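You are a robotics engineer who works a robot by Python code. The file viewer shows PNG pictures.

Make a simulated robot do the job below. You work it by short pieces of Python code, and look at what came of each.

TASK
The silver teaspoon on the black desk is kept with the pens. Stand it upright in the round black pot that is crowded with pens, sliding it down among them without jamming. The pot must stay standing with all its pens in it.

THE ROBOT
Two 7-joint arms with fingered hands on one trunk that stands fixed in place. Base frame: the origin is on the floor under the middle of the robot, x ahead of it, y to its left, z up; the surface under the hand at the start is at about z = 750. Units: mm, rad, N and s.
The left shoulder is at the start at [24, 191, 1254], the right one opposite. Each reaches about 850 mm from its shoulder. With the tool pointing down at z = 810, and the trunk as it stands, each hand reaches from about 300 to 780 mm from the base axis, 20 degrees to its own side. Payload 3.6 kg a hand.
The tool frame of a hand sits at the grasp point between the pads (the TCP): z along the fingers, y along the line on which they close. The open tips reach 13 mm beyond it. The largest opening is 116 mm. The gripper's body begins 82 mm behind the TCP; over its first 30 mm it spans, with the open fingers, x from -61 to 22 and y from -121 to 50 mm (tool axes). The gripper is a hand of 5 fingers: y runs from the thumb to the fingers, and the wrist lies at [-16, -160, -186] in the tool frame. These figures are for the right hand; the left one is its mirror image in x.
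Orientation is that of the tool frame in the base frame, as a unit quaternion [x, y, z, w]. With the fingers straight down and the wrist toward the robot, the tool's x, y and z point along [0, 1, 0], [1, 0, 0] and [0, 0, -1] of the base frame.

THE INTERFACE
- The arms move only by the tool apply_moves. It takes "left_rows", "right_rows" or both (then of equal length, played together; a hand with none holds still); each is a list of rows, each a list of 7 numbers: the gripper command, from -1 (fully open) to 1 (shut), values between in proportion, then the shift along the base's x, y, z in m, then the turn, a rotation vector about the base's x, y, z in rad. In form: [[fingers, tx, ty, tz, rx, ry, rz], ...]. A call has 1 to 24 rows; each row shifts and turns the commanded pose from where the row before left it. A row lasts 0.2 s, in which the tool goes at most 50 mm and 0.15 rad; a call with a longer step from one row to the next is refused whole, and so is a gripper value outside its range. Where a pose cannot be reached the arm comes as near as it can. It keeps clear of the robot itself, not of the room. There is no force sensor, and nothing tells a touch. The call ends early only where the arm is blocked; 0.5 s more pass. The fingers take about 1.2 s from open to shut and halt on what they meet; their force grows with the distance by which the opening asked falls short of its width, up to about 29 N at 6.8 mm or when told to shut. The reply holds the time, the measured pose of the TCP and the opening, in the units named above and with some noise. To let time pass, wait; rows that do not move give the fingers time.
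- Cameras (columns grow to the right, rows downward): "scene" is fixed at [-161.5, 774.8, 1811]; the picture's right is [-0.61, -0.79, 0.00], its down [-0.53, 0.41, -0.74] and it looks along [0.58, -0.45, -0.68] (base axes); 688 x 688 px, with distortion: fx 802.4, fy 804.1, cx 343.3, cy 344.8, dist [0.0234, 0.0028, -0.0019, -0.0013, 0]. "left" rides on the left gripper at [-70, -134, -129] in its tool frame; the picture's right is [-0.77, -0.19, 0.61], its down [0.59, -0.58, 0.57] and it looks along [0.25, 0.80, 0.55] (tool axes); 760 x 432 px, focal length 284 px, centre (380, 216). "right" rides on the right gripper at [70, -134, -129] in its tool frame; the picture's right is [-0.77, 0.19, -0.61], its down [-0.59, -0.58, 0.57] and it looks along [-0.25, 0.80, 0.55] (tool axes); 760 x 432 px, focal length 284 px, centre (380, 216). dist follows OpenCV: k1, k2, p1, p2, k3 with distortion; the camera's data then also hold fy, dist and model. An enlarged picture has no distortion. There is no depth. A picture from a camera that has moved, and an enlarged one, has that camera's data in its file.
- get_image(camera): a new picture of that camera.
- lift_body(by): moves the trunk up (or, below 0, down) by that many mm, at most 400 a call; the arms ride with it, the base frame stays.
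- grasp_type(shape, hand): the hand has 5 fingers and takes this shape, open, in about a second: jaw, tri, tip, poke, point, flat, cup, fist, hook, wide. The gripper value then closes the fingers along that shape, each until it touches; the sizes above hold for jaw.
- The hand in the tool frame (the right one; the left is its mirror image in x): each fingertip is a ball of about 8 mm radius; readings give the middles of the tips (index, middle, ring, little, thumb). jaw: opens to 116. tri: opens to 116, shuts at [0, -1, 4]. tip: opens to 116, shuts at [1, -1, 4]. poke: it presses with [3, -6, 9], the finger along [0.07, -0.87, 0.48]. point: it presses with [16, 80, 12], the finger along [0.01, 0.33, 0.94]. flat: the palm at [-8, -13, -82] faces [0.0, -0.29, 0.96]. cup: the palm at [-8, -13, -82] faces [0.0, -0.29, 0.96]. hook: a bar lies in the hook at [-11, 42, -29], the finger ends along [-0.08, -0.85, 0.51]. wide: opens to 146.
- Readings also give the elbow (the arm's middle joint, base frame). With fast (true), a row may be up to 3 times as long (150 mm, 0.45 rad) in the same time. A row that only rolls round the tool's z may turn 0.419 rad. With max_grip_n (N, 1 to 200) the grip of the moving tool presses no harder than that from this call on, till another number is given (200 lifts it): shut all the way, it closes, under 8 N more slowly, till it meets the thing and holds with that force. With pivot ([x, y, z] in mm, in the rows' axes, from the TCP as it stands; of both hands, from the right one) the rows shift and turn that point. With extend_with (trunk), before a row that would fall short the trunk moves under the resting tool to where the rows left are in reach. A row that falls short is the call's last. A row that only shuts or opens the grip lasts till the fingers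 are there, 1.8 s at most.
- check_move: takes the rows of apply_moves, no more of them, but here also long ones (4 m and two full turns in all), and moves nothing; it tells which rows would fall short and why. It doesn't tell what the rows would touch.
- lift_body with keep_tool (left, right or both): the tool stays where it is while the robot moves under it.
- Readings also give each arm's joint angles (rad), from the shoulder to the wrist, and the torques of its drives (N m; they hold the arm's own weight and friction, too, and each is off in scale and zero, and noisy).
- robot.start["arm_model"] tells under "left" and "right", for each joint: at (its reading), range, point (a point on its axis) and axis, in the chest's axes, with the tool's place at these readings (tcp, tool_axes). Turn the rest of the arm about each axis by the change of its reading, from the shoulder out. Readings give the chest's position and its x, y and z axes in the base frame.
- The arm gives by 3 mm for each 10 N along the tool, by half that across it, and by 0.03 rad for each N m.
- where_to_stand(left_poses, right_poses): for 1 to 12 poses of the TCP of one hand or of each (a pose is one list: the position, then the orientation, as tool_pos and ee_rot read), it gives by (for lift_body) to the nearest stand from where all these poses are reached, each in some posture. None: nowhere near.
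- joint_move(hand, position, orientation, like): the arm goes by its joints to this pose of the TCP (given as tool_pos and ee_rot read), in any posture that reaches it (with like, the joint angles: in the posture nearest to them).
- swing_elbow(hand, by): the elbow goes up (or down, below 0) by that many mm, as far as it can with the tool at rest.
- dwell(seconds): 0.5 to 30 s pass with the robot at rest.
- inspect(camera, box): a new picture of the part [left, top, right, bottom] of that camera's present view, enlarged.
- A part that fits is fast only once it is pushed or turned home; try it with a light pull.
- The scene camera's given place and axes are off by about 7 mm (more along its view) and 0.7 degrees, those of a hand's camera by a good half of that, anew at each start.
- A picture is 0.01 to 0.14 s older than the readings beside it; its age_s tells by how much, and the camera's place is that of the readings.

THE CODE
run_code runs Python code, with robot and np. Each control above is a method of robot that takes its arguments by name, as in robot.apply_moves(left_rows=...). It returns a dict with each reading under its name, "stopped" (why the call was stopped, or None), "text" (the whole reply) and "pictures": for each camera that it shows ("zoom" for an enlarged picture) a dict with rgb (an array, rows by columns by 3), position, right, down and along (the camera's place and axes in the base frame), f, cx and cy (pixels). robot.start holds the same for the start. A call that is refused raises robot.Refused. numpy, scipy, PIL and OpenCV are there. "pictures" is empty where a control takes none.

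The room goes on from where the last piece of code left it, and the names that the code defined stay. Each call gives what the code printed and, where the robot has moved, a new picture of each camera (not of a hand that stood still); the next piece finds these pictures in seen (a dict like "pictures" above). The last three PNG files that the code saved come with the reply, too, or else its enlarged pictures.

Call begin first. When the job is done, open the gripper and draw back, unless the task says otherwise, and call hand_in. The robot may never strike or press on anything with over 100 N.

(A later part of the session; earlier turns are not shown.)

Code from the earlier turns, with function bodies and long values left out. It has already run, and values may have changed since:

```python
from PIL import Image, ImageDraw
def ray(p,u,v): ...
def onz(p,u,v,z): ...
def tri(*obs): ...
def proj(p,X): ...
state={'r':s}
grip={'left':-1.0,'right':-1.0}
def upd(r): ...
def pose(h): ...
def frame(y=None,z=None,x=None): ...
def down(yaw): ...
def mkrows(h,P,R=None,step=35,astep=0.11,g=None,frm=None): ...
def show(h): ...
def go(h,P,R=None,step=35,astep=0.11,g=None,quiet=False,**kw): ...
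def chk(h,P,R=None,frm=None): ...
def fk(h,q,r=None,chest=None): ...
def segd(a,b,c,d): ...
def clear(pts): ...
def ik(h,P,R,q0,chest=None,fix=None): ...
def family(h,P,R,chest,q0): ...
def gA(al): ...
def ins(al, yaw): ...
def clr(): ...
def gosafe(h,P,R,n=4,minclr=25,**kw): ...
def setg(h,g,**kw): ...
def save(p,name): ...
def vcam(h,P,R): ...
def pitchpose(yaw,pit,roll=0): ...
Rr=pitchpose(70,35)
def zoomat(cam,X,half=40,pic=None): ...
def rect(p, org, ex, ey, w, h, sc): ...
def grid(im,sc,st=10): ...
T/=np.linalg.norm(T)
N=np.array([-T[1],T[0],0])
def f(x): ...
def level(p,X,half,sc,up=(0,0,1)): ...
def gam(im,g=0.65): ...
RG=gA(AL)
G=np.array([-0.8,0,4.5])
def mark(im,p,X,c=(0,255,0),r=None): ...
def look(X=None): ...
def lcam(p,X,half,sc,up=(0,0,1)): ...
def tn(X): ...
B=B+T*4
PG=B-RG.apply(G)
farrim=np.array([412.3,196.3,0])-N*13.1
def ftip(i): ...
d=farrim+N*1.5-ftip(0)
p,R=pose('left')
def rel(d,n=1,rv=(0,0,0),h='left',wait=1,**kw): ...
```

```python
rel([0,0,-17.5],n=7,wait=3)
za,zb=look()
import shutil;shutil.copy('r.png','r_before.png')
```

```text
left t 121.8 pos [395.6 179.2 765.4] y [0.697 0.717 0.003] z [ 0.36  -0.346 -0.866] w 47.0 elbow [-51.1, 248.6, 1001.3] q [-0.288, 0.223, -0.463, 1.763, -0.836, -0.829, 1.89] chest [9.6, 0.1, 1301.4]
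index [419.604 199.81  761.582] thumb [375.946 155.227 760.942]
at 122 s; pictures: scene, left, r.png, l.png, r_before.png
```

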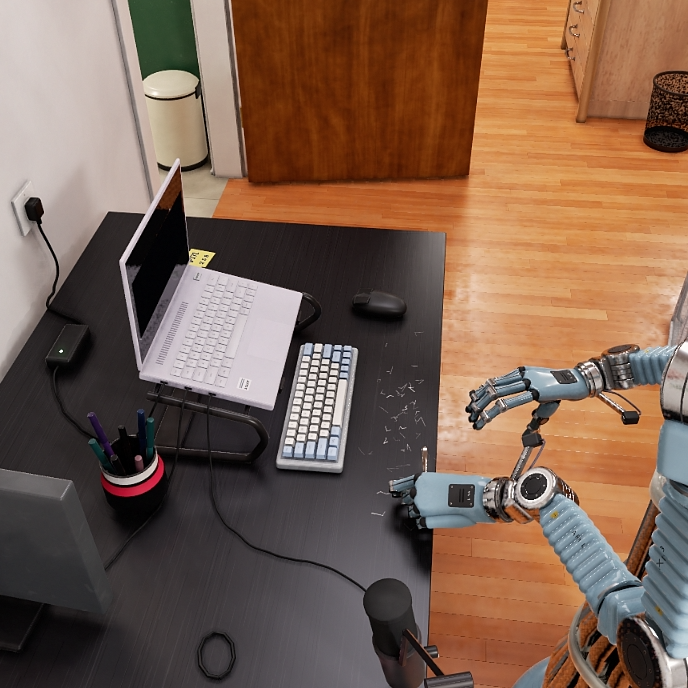

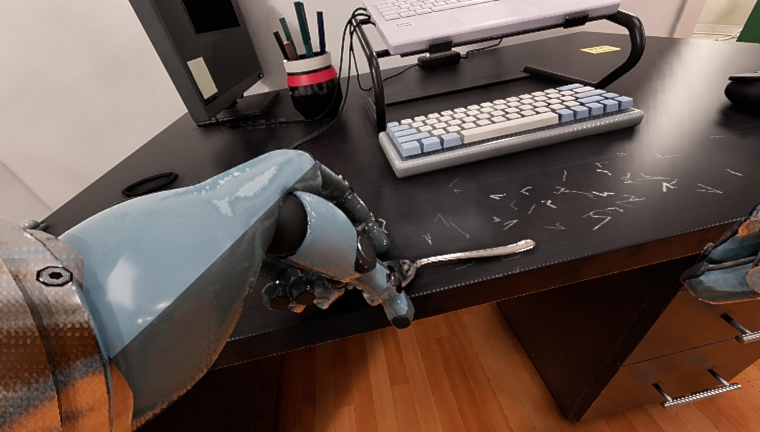

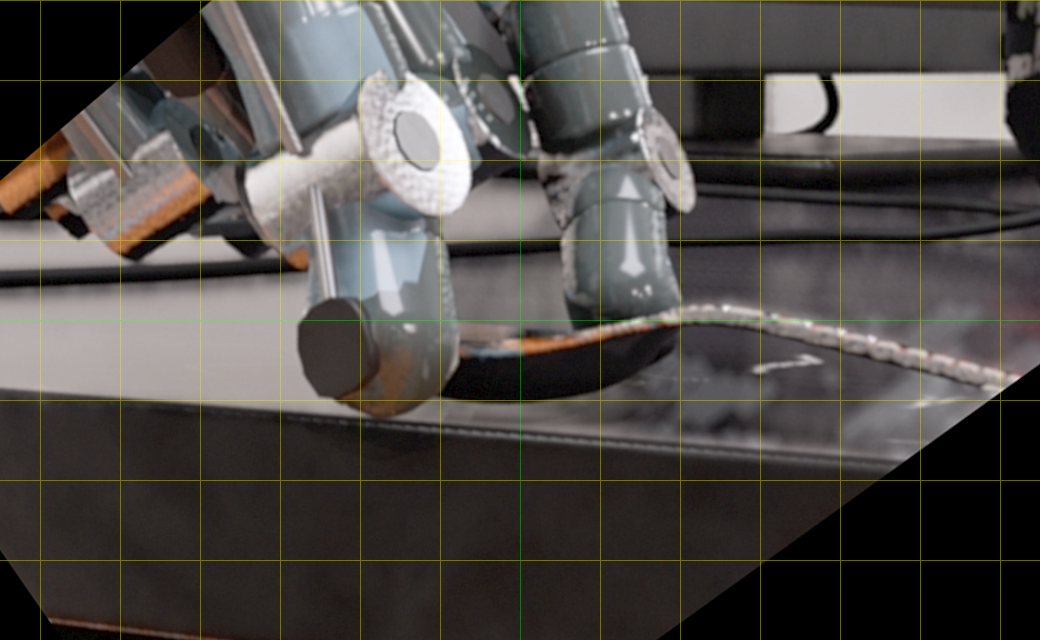

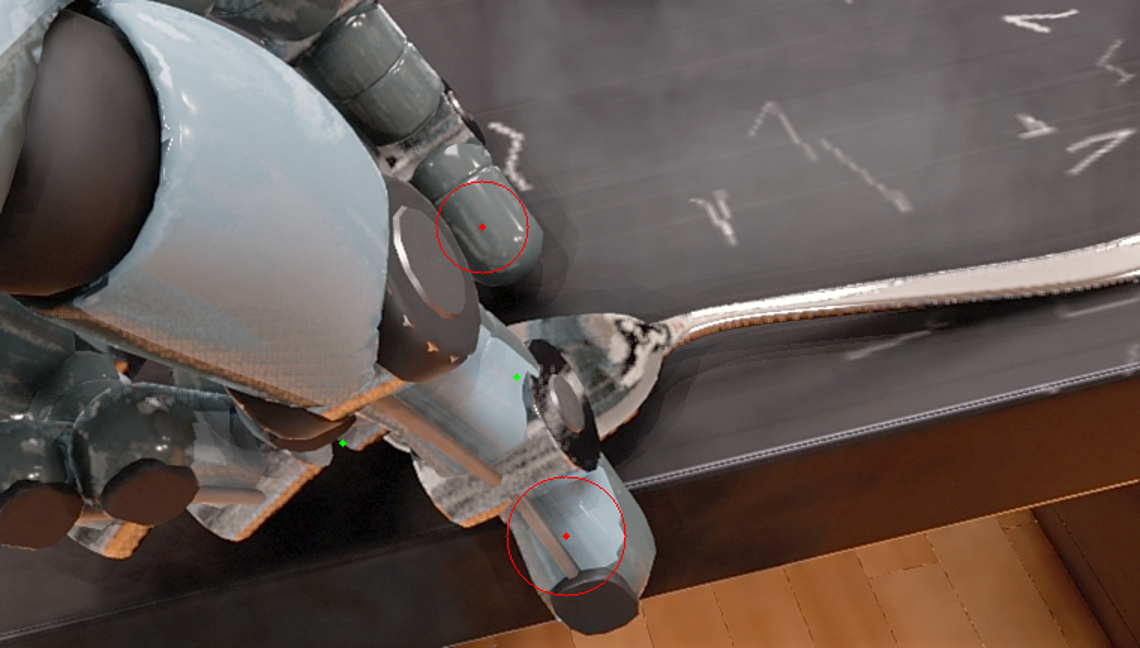

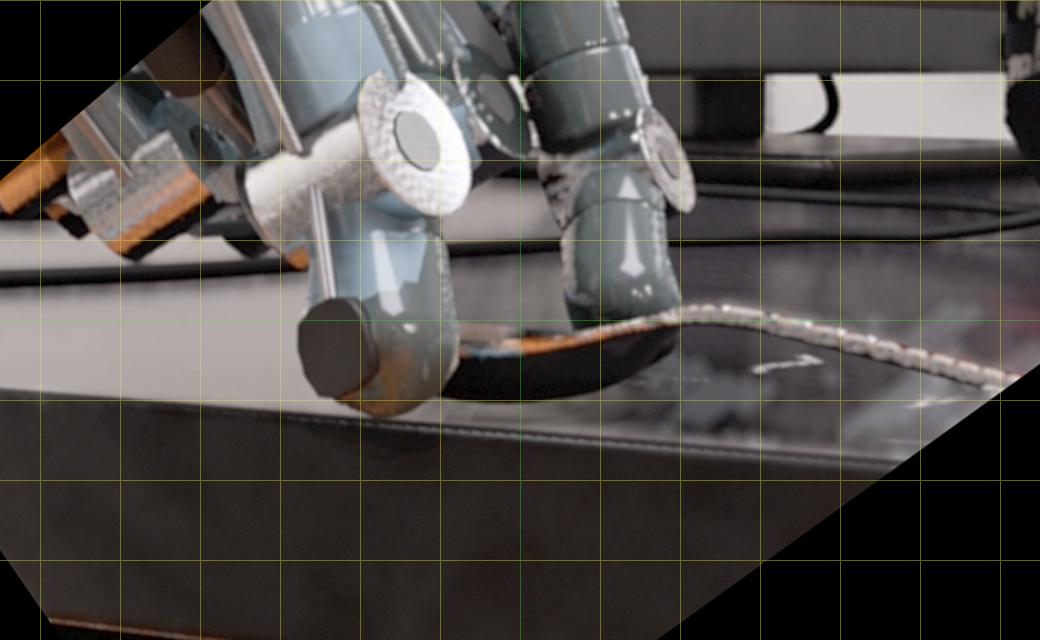

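```python
rel([-0.5,-0.3,-1.5],n=2,wait=3)
r=setg('left',1.0,max_grip_n=3);show('left')
upd(robot.dwell(seconds=1.5));show('left')
za,zb=look()
```

```text
left t 122.9 pos [393.5 177.2 763. ] y [0.697 0.717 0.003] z [ 0.36  -0.346 -0.866] w 47.0 elbow [-46.1, 246.6, 1001.1] q [-0.291, 0.222, -0.463, 1.759, -0.841, -0.826, 1.895] chest [9.6, 0.1, 1301.4]
left t 124.2 pos [393.6 177.2 763.2] y [0.699 0.715 0.006] z [ 0.362 -0.346 -0.866] w 25.6 elbow [-46.1, 246.6, 1001.1] q [-0.291, 0.222, -0.463, 1.759, -0.841, -0.826, 1.895] chest [9.6, 0.1, 1301.4]
left t 125.7 pos [393.6 177.2 762.9] y [0.697 0.717 0.003] z [ 0.36  -0.346 -0.866] w 25.5 elbow [-46.1, 246.6, 1001.1] q [-0.291, 0.222, -0.463, 1.759, -0.841, -0.826, 1.895] chest [9.6, 0.2, 1301.4]
index [410.812 191.58  759.562] thumb [383.699 160.478 759.129]
at 126 s; pictures: scene, left, r.png, l.png
```

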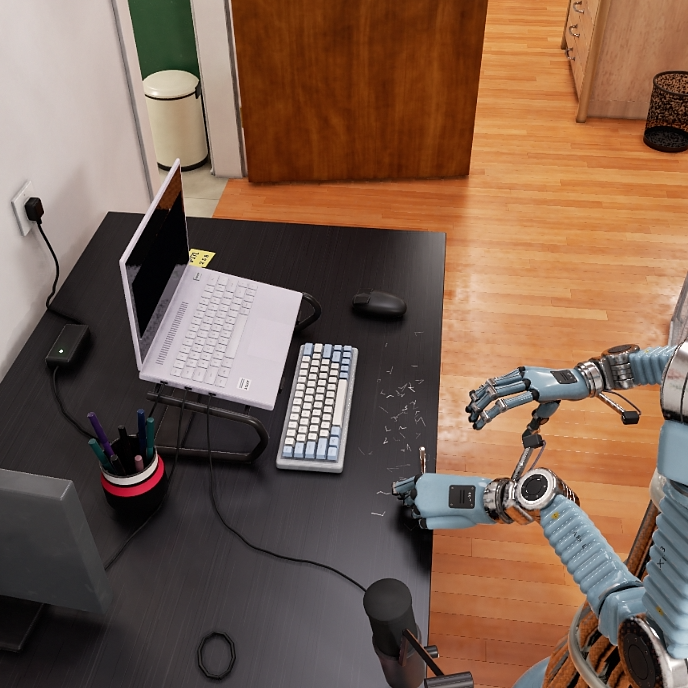

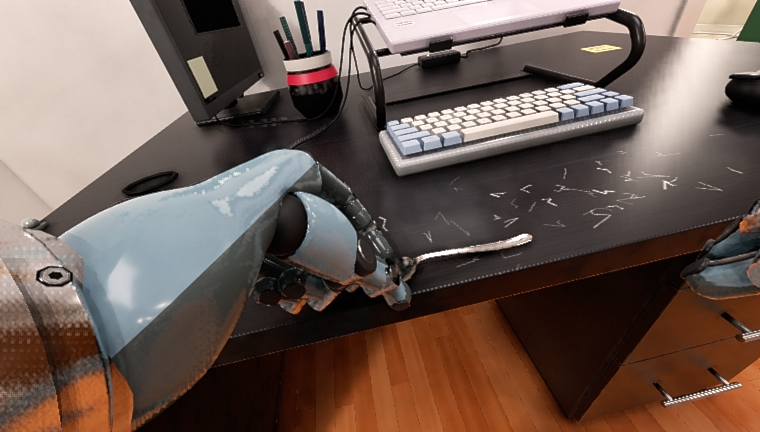

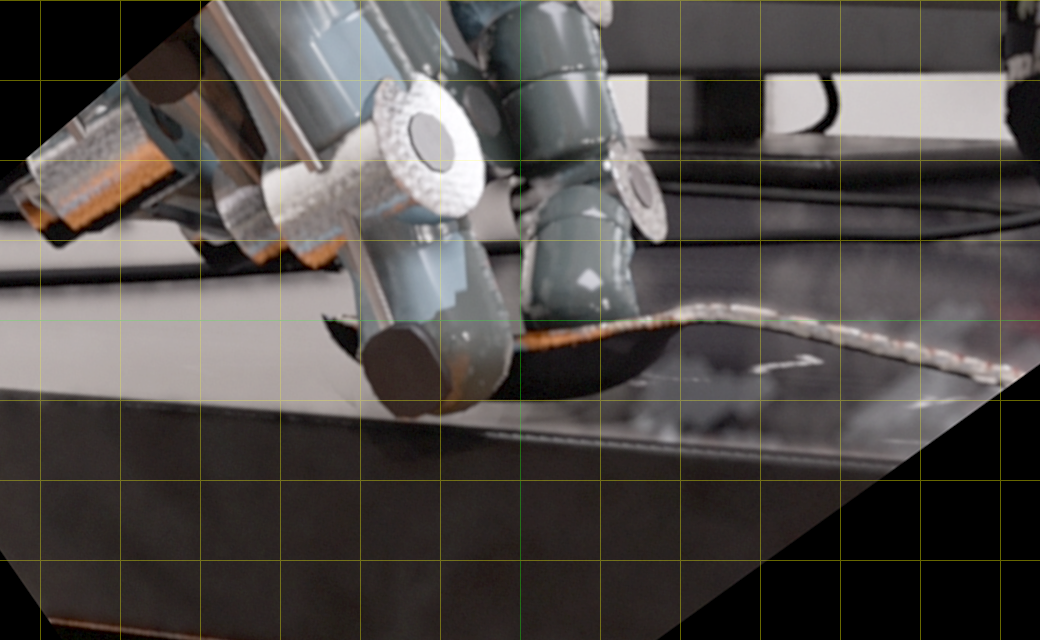

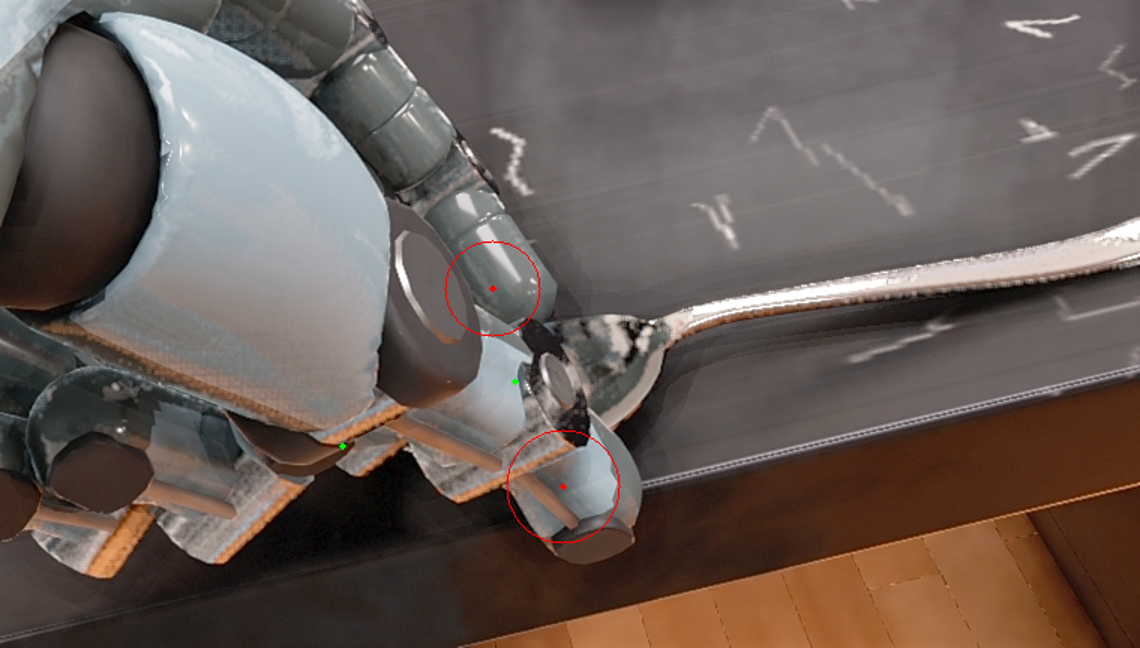

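```python
rel(N*3+[0,0,5],n=4,wait=0)
rel(N*42+[0,0,3],n=10,wait=3)
print(state['r']['left_fingertips'])
za,zb=look(B+N*45+[0,0,6])
```

```text
left t 126.8 pos [396.1 180.1 768.7] y [0.697 0.717 0.003] z [ 0.36  -0.346 -0.866] w 25.5 elbow [-47.5, 249.4, 1002.8] q [-0.288, 0.227, -0.457, 1.772, -0.822, -0.833, 1.88] chest [9.6, 0.2, 1301.4]
left t 129.5 pos [426.4 209.4 769.8] y [0.697 0.717 0.003] z [ 0.36  -0.346 -0.866] w 25.5 elbow [-22.3, 270.5, 999.6] q [-0.211, 0.293, -0.417, 1.737, -0.709, -0.824, 1.854] chest [9.7, 0.2, 1301.3]
[[-0.3, 22.3, 4.1], [10.0, -22.7, -40.8], [24.7, -26.9, -57.8], [36.9, -28.9, -66.2], [-2.1, -18.9, 5.5]]
index [443.612 223.78  766.462] thumb [416.499 192.678 766.029]
at 130 s; pictures: scene, left, r.png, l.png
```

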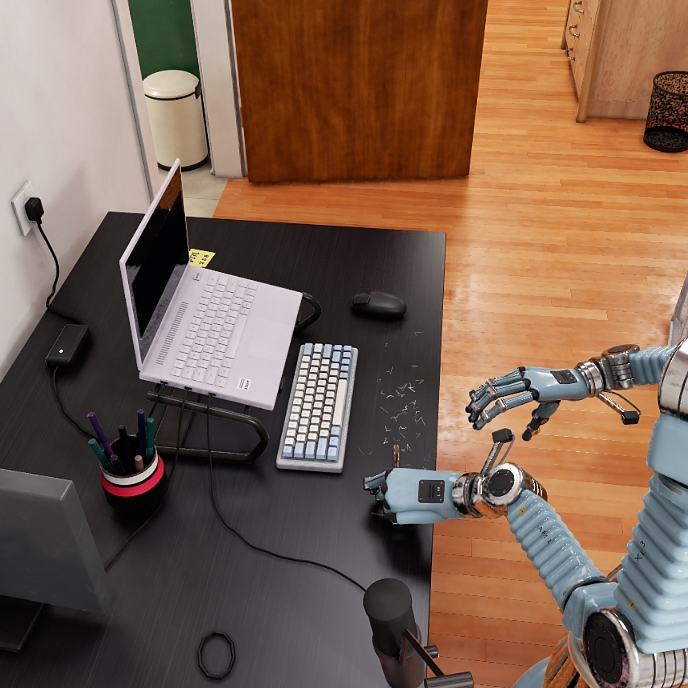

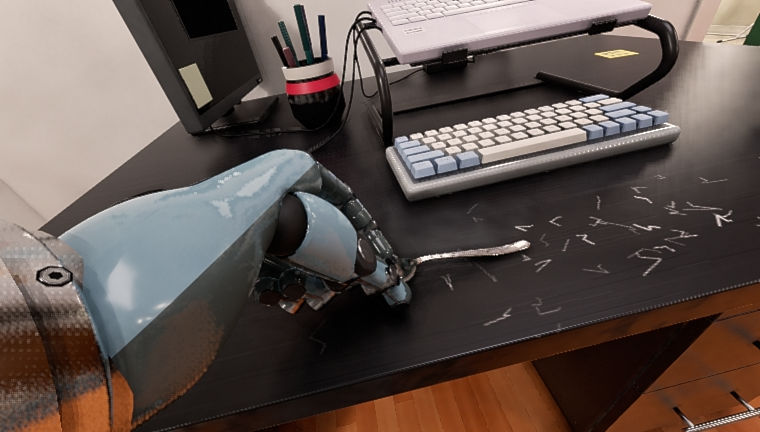

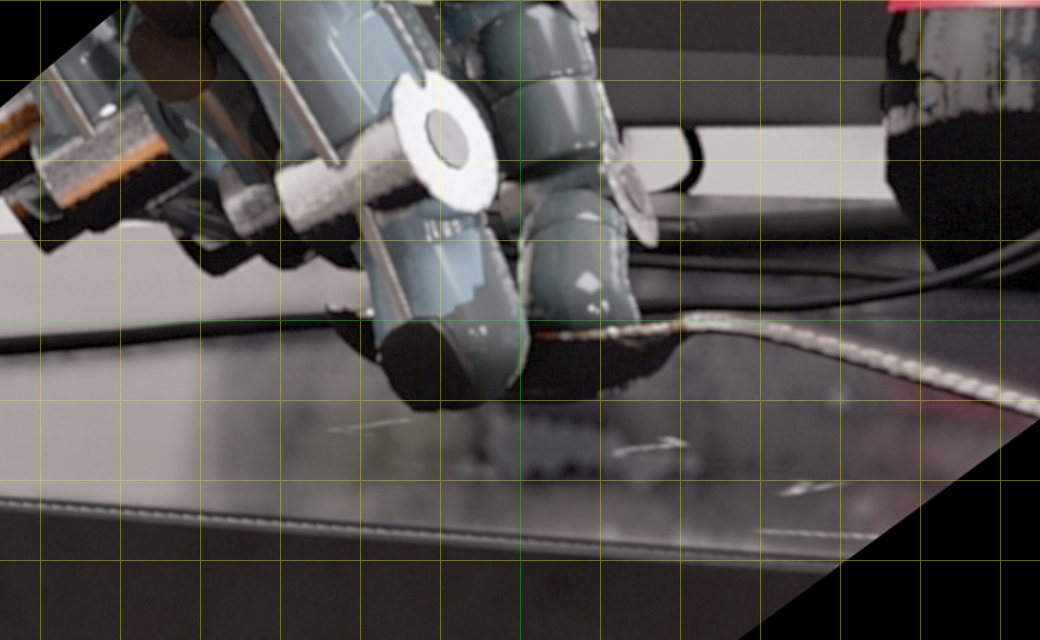

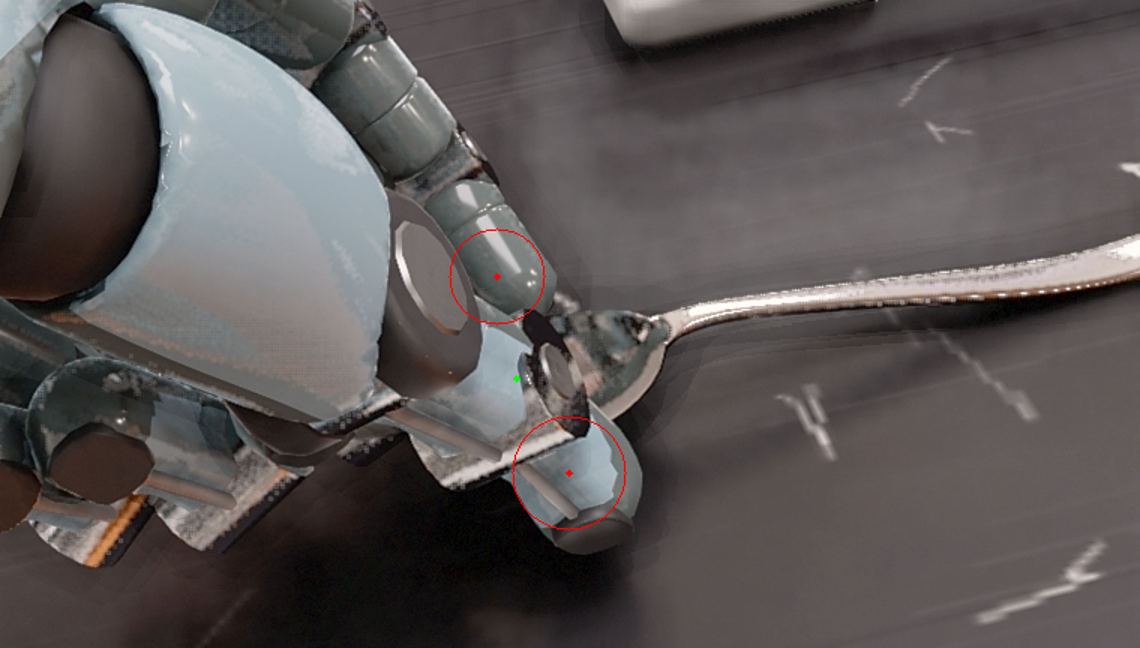

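```python
rel(T*6+[0,0,30],n=12,wait=3)
def look2(X,half=(90,65),sc=6,zh=62):
    p,R=pose('left')
    a=zoomat('right',X,zh);b=zoomat('left',X,100)
    Image.fromarray(gam(grid(level(a,X,half,sc),sc))).save('r.png')
    Image.fromarray(gam(b['rgb'])).resize((1140,648),Image.BICUBIC).save('l.png')
    return a,b
p,R=pose('left');print(state['r']['left_fingertips'])
za,zb=look2(p+T*35+[0,0,-15])
```

```text
left t 132.6 pos [429.3 205.9 801.3] y [0.697 0.717 0.003] z [ 0.36  -0.346 -0.866] w 25.5 elbow [-22.6, 276.0, 1004.3] q [-0.213, 0.304, -0.415, 1.848, -0.641, -0.908, 1.766] chest [9.6, 0.2, 1301.3]
[[-0.3, 22.3, 4.1], [10.0, -22.7, -40.8], [24.7, -26.9, -57.8], [36.9, -28.9, -66.2], [-2.1, -18.9, 5.5]]
at 133 s; pictures: scene, left, r.png, l.png
```

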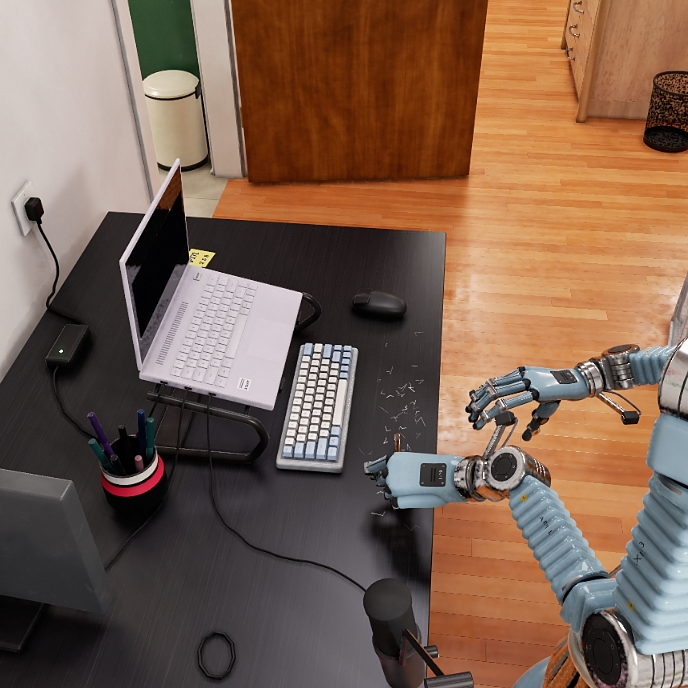

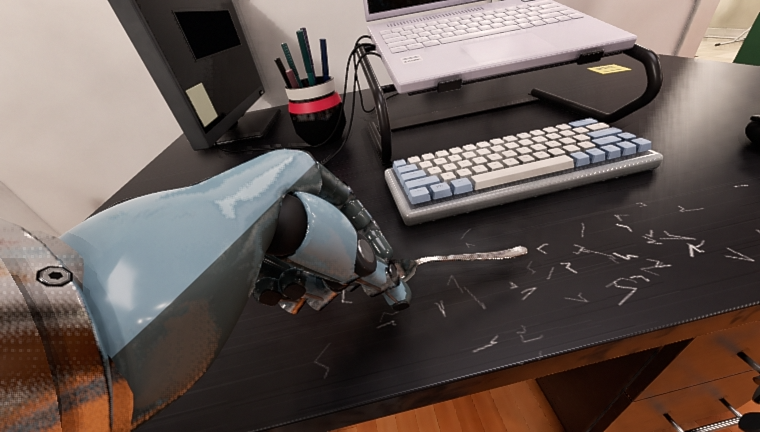

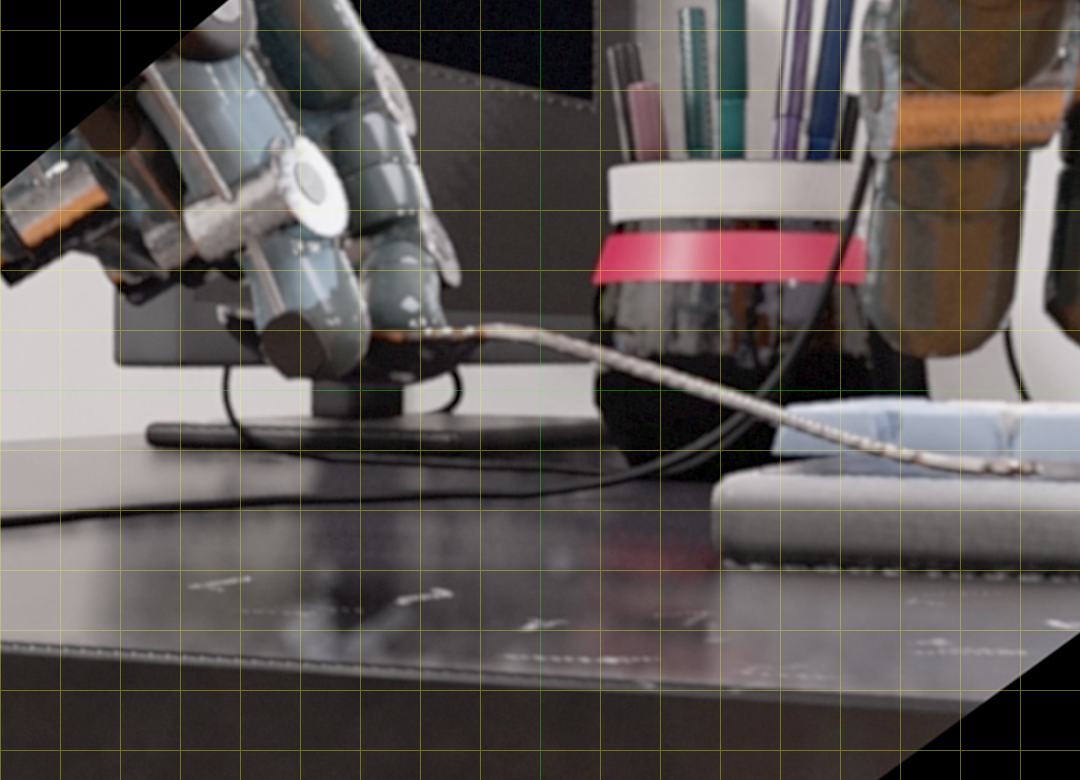

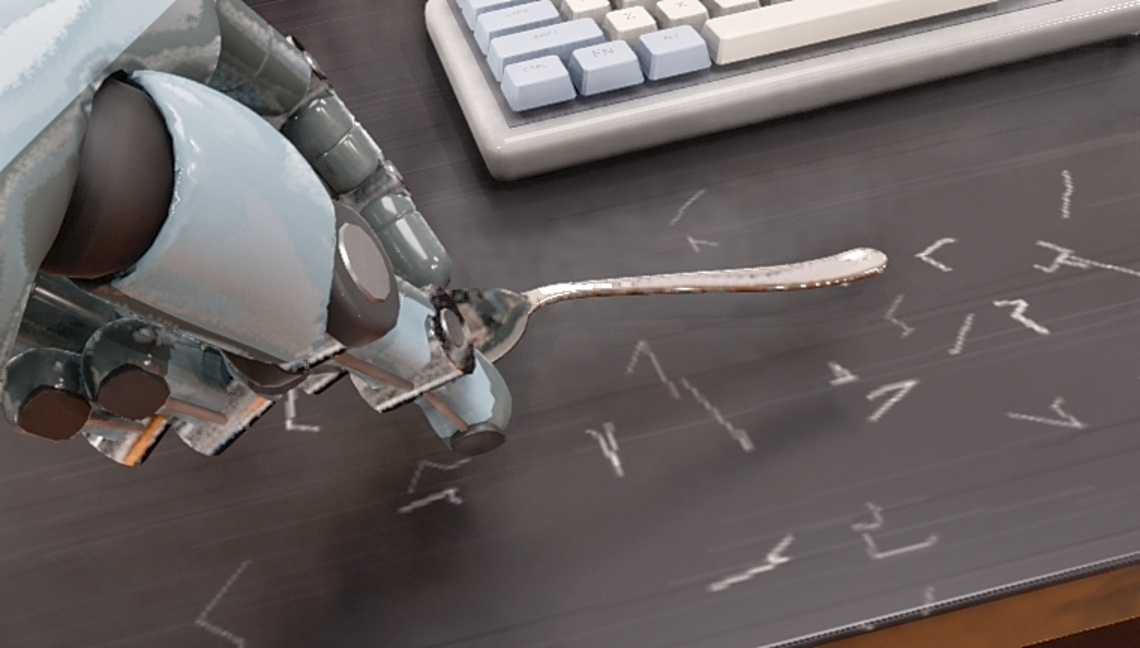

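```python
upd(robot.dwell(seconds=6));show('left')
za,zb=look2(p+T*35+[0,0,-15])
```

```text
left t 138.6 pos [429.3 205.9 801.3] y [0.697 0.717 0.003] z [ 0.36  -0.346 -0.866] w 25.5 elbow [-22.6, 276.0, 1004.3] q [-0.211, 0.304, -0.415, 1.848, -0.641, -0.908, 1.766] chest [9.7, 0.2, 1301.3]
at 139 s; pictures: scene, r.png, l.png
```

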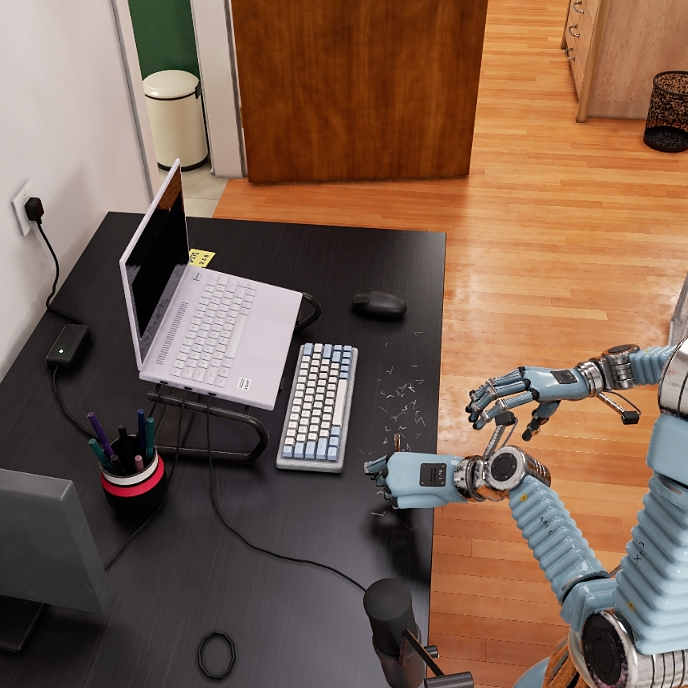

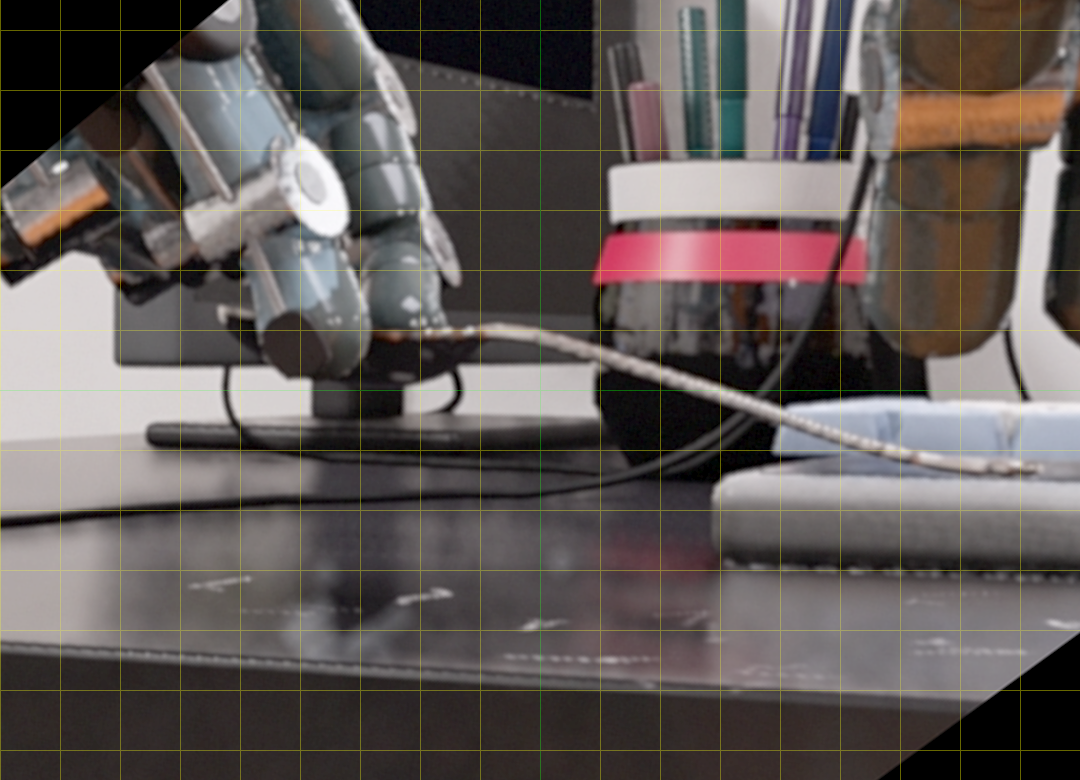

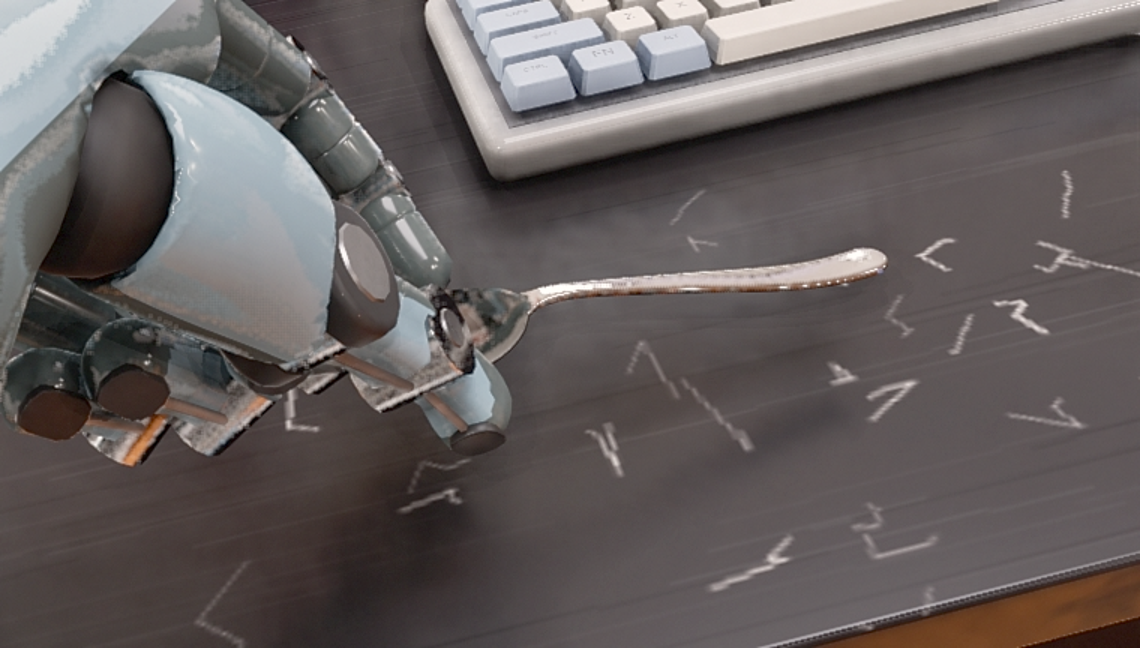

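```python
p,R=pose('left')
X,res=tri((lcam(za,p+T*35+[0,0,-15],(90,65),6),1040,468),(zb,886/1.5,261/1.5))
tl=R.inv().apply(X-p);print(X,res,'tail in tool',tl,np.linalg.norm(tl-G),np.degrees(np.arctan2(tl[2]-G[2],-(tl[0]-G[0]))))
gosafe('left',[460,250,900],gA(20),n=3,step=12,astep=0.04)
gosafe('left',[500,300,980],down(30),n=3,step=12,astep=0.04,minclr=40)
```

```text
[517.242 129.776 774.224] [0.4, 0.4] tail in tool [-87.075   6.697  81.454] 115.80246412319305 41.731859412252085
1 [439.7 221.9 834.3] elbow [-3.3, 296.5, 1009.4] clr 117
2 [450.5 234.3 865.6] elbow [15.3, 304.4, 1007.0] clr 106
3 [458.6 251.1 900.6] elbow [33.1, 315.3, 1013.7] clr 91
left t 142.4 pos [458.6 251.1 900.6] y [0.697 0.717 0.001] z [ 0.248 -0.239 -0.939] w 0.5 elbow [33.1, 315.3, 1013.7] q [-0.038, 0.431, -0.323, 2.11, -0.332, -1.347, 1.419] chest [9.6, 0.3, 1301.9]
1 [473.7 266.  927.3] elbow [68.9, 342.7, 1025.6] clr 61
2 [486.  283.4 954.4] elbow [94.8, 358.6, 1043.4] clr 35
halt
left t 144.8 pos [486.  283.4 954.4] y [0.817 0.576 0.012] z [ 0.077 -0.09  -0.993] w 0.5 elbow [94.8, 358.6, 1043.4] q [0.141, 0.602, -0.267, 2.131, -0.072, -1.518, 1.126] chest [9.9, 0.6, 1301.0]
at 145 s; pictures: scene, left
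```

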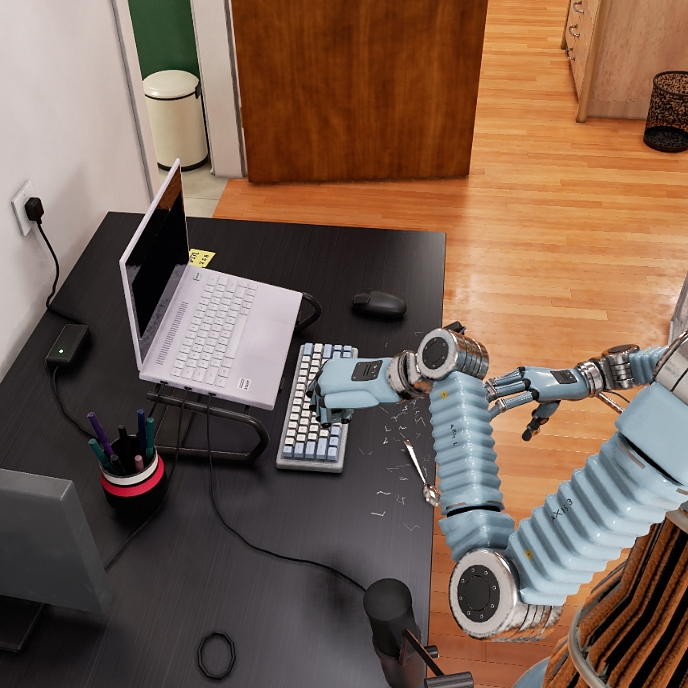

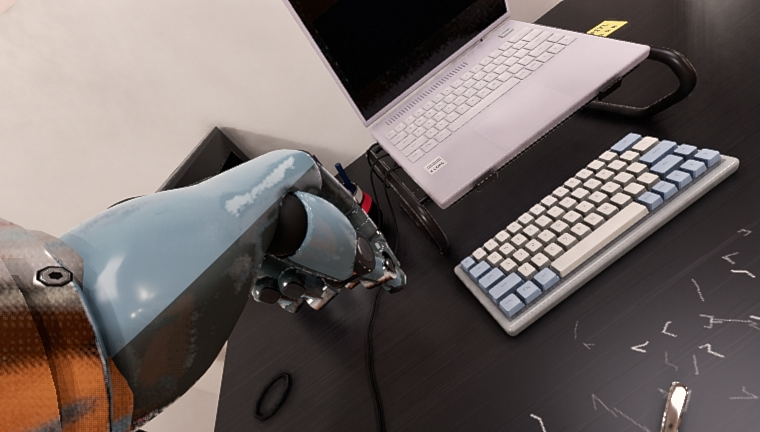

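```python
print(state['r']['left_fingertips'])
Zs2=robot.inspect(camera='scene',box=[365,415,480,530])['pictures']['zoom']
Zb2=zoomat('right',[440,160,755],50)
Image.fromarray(gam(grid(level(Zb2,[430,160,755],(90,40),6),6))).save('r.png');save(Zs2,'s.png')
```

```text
[[-1.7, 7.2, 3.9], [9.1, -20.0, -42.0], [25.7, -26.2, -57.8], [36.9, -28.2, -66.1], [-2.0, -6.9, 3.3]]
at 145 s; pictures: r.png, s.png
```

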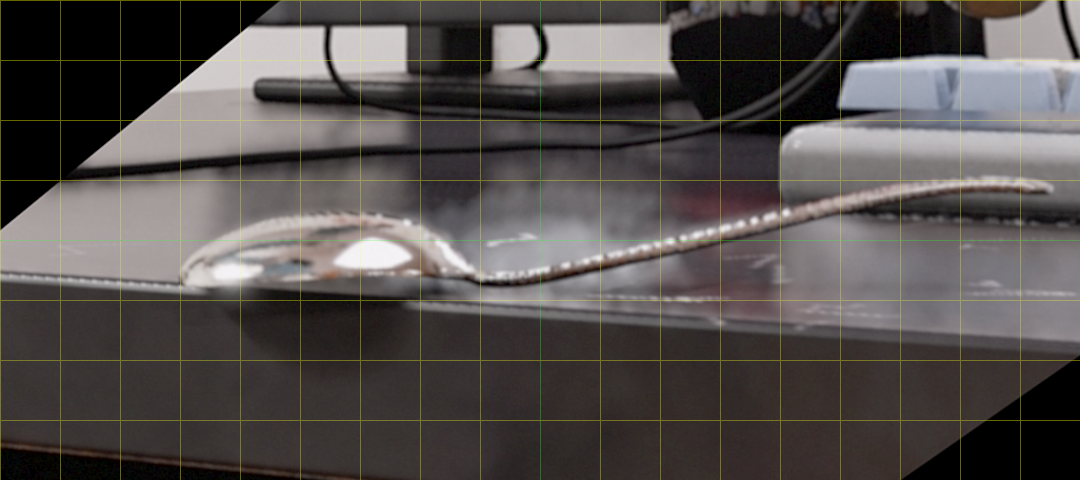

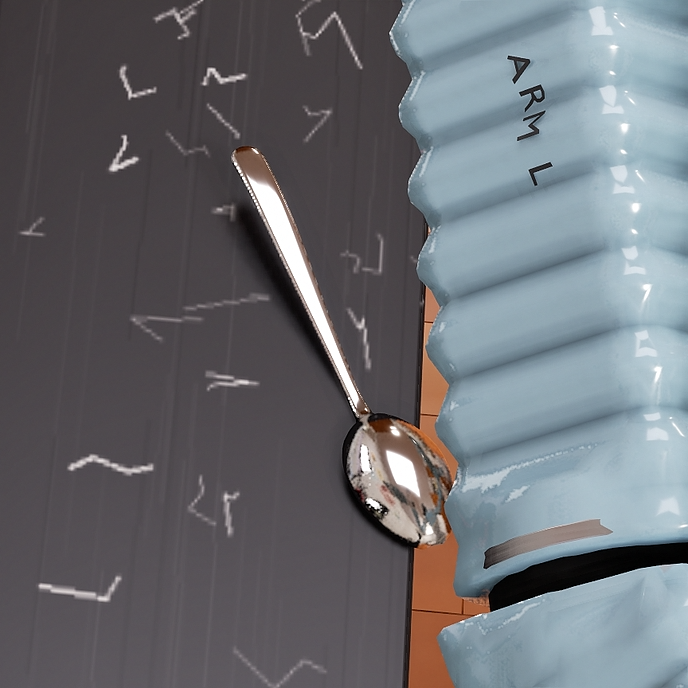

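```python
r=upd(robot.swing_elbow(hand='left',by=-35));show('left');print(clr())
r=upd(robot.grasp_type(shape='tri',hand='left'));grip['left']=-1
go('left',[400,330,960],down(5),step=20,astep=0.07);print(clr())
Zl3=zoomat('left',[440,160,755],60)
Zs3=robot.inspect(camera='scene',box=[365,415,480,530])['pictures']['zoom']
```

```text
left t 145.6 pos [486.4 283.6 954.5] y [0.816 0.578 0.011] z [ 0.078 -0.092 -0.993] w 0.5 elbow [87.3, 311.9, 1010.5] q [0.106, 0.405, -0.126, 2.129, -0.155, -1.497, 0.909] chest [9.5, -0.9, 1299.1]
78
left t 148.6 pos [401.7 330.6 960.3] y [0.996 0.089 0.003] z [ 0.003  0.006 -1.   ] w 115.8 elbow [-30.0, 418.0, 1089.9] q [-0.283, 0.801, 0.093, 2.302, 0.445, -1.093, 0.518] chest [9.7, -0.4, 1299.2]
12
at 149 s; pictures: scene, left, 246_zoom.png, 247_zoom.png
```

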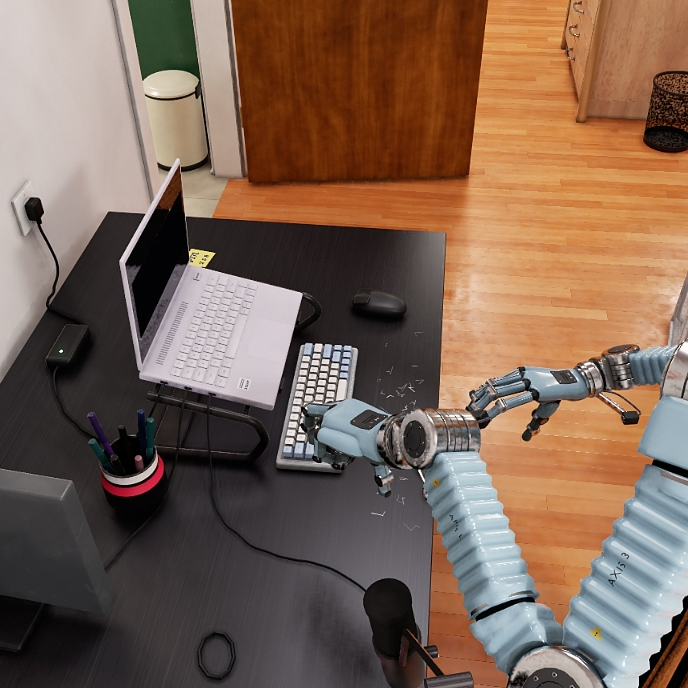

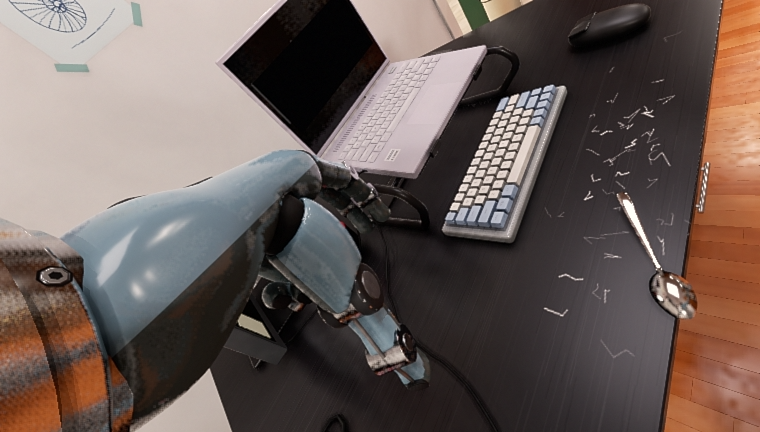

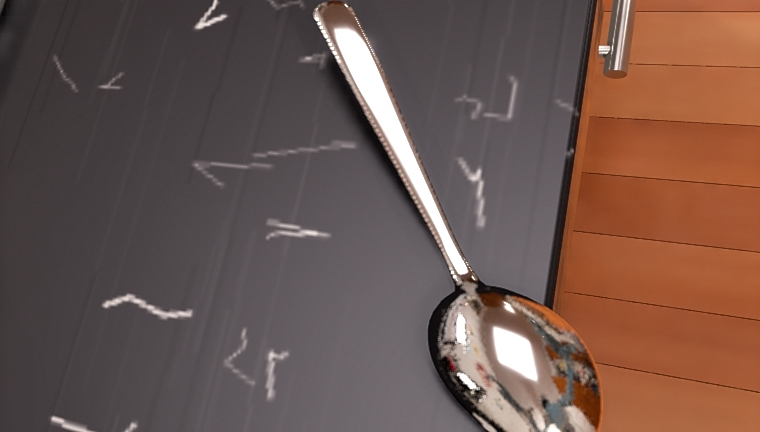

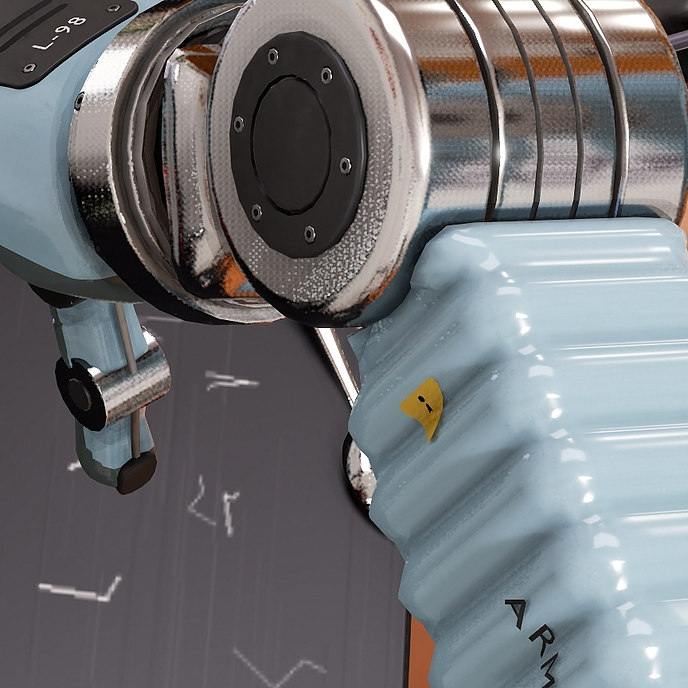

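```python
q=np.array(state['r']['left_joint angles']);p,R=pose('left')
for q3 in (0.0,0.1,0.2,0.3,0.45,0.6,0.8):
    qq,e,pts=ik('left',p,R,q,None,(2,q3));print(q3,round(e,1),pts[3].round(),round(clear(pts)))
r=upd(robot.swing_elbow(hand='left',by=-70));show('left');print(clr())
Zm=robot.inspect(camera='scene',box=[310,540,458,688])['pictures']['zoom']
```

```text
0.0 0.0 [ -23.  451. 1130.] -30
0.1 0.0 [ -30.  415. 1086.] 13
0.2 0.0 [ -29.  370. 1047.] 38
0.3 0.0 [ -18.  320. 1017.] 66
0.45 0.0 [  9. 251. 992.] 105
0.6 0.0 [ 43. 194. 986.] 120
0.8 0.0 [ 87. 139. 995.] 135
left t 149.8 pos [401.9 331.  960.2] y [0.996 0.089 0.002] z [ 0.001  0.004 -1.   ] w 115.8 elbow [-19.8, 327.4, 1020.4] q [-0.209, 0.414, 0.284, 2.302, 0.449, -1.272, 0.11] chest [9.2, -0.1, 1299.8]
64
at 150 s; pictures: scene, 250_zoom.png
```

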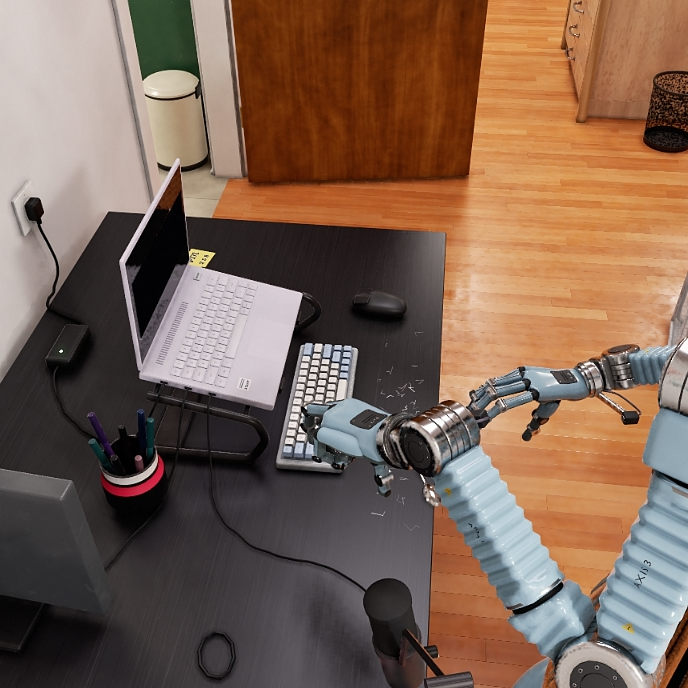

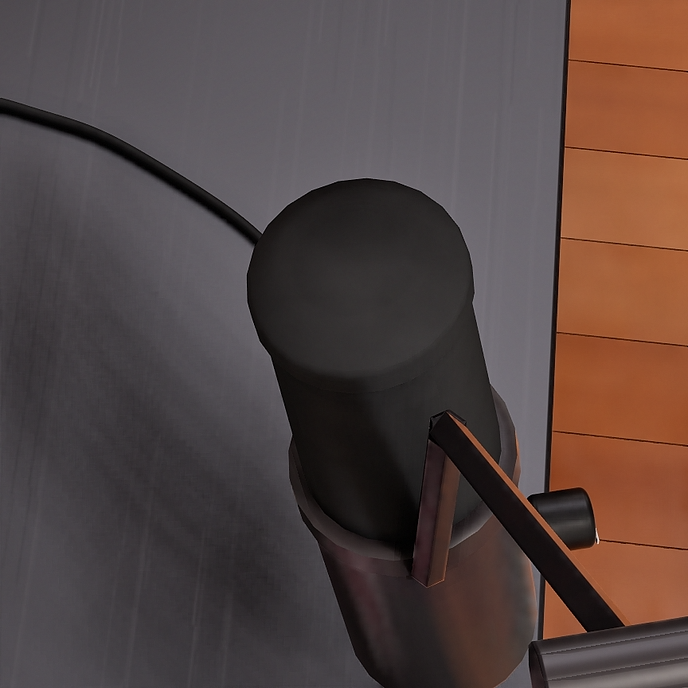

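```python
c2=lcam(Zb2,[430,160,755],(90,40),6)
tl2,res=tri((c2,1053,188),(Zl3,331,3));print(tl2,res)
nk2,res=tri((c2,470,275),(Zl3,468,283));print(nk2,res)
D=tl2-nk2;D[2]=0;print(np.linalg.norm(D));D/=np.linalg.norm(D);E=np.array([-D[1],D[0],0]);print(D,E,np.degrees(np.arctan2(E[1],E[0])))
mid2=(tl2+nk2)/2;mid2[2]=750
Image.fromarray(gam(grid(rect(Zb2,mid2,D,[0,0,-1],1200,300,6),6))).save('prof.png')
Rr2=frame(y=E,z=[0,0,-1])
go('right',[430,-40,880],Rr,step=25)
r=upd(robot.grasp_type(shape='tri',hand='right'));grip['right']=-1
setg('right',0.5);upd(robot.dwell(seconds=1))
HP=tl2-D*27;print(HP)
go('right',[HP[0],HP[1],850],Rr2,step=25,astep=0.08)
print(state['r']['right_fingertips'])
```

```text
[505.059 124.622 762.885] [1.9, 1.9]
[416.799 156.665 750.417] [0.6, 0.6]
93.89673719226509
[ 0.94  -0.341  0.   ] [0.341 0.94  0.   ] 70.04649062814198
right t 151.3 pos [429.2 -43.  880.7] y [0.285 0.774 0.566] z [ 0.192  0.533 -0.824] w 115.9 elbow [102.2, -351.5, 1038.1] q [0.171, 0.585, -0.466, 1.424, -0.925, 0.859, 1.356] chest [9.4, -0.4, 1299.8]
[479.68  133.836 762.885]
right t 157.6 pos [479.7 131.2 853.4] y [ 0.341  0.94  -0.002] z [ 0.002 -0.002 -1.   ] w 28.9 elbow [274.4, -251.3, 1097.1] q [0.812, 0.389, -1.1, 1.353, -2.014, 0.606, 2.798] chest [10.5, -0.0, 1299.9]
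[[10.1, 22.1, 5.1], [-9.9, 22.0, 4.8], [-26.0, -27.6, -52.6], [-36.4, -28.4, -60.0], [-0.3, -22.9, 3.9]]
at 158 s; pictures: scene, right, prof.png
```

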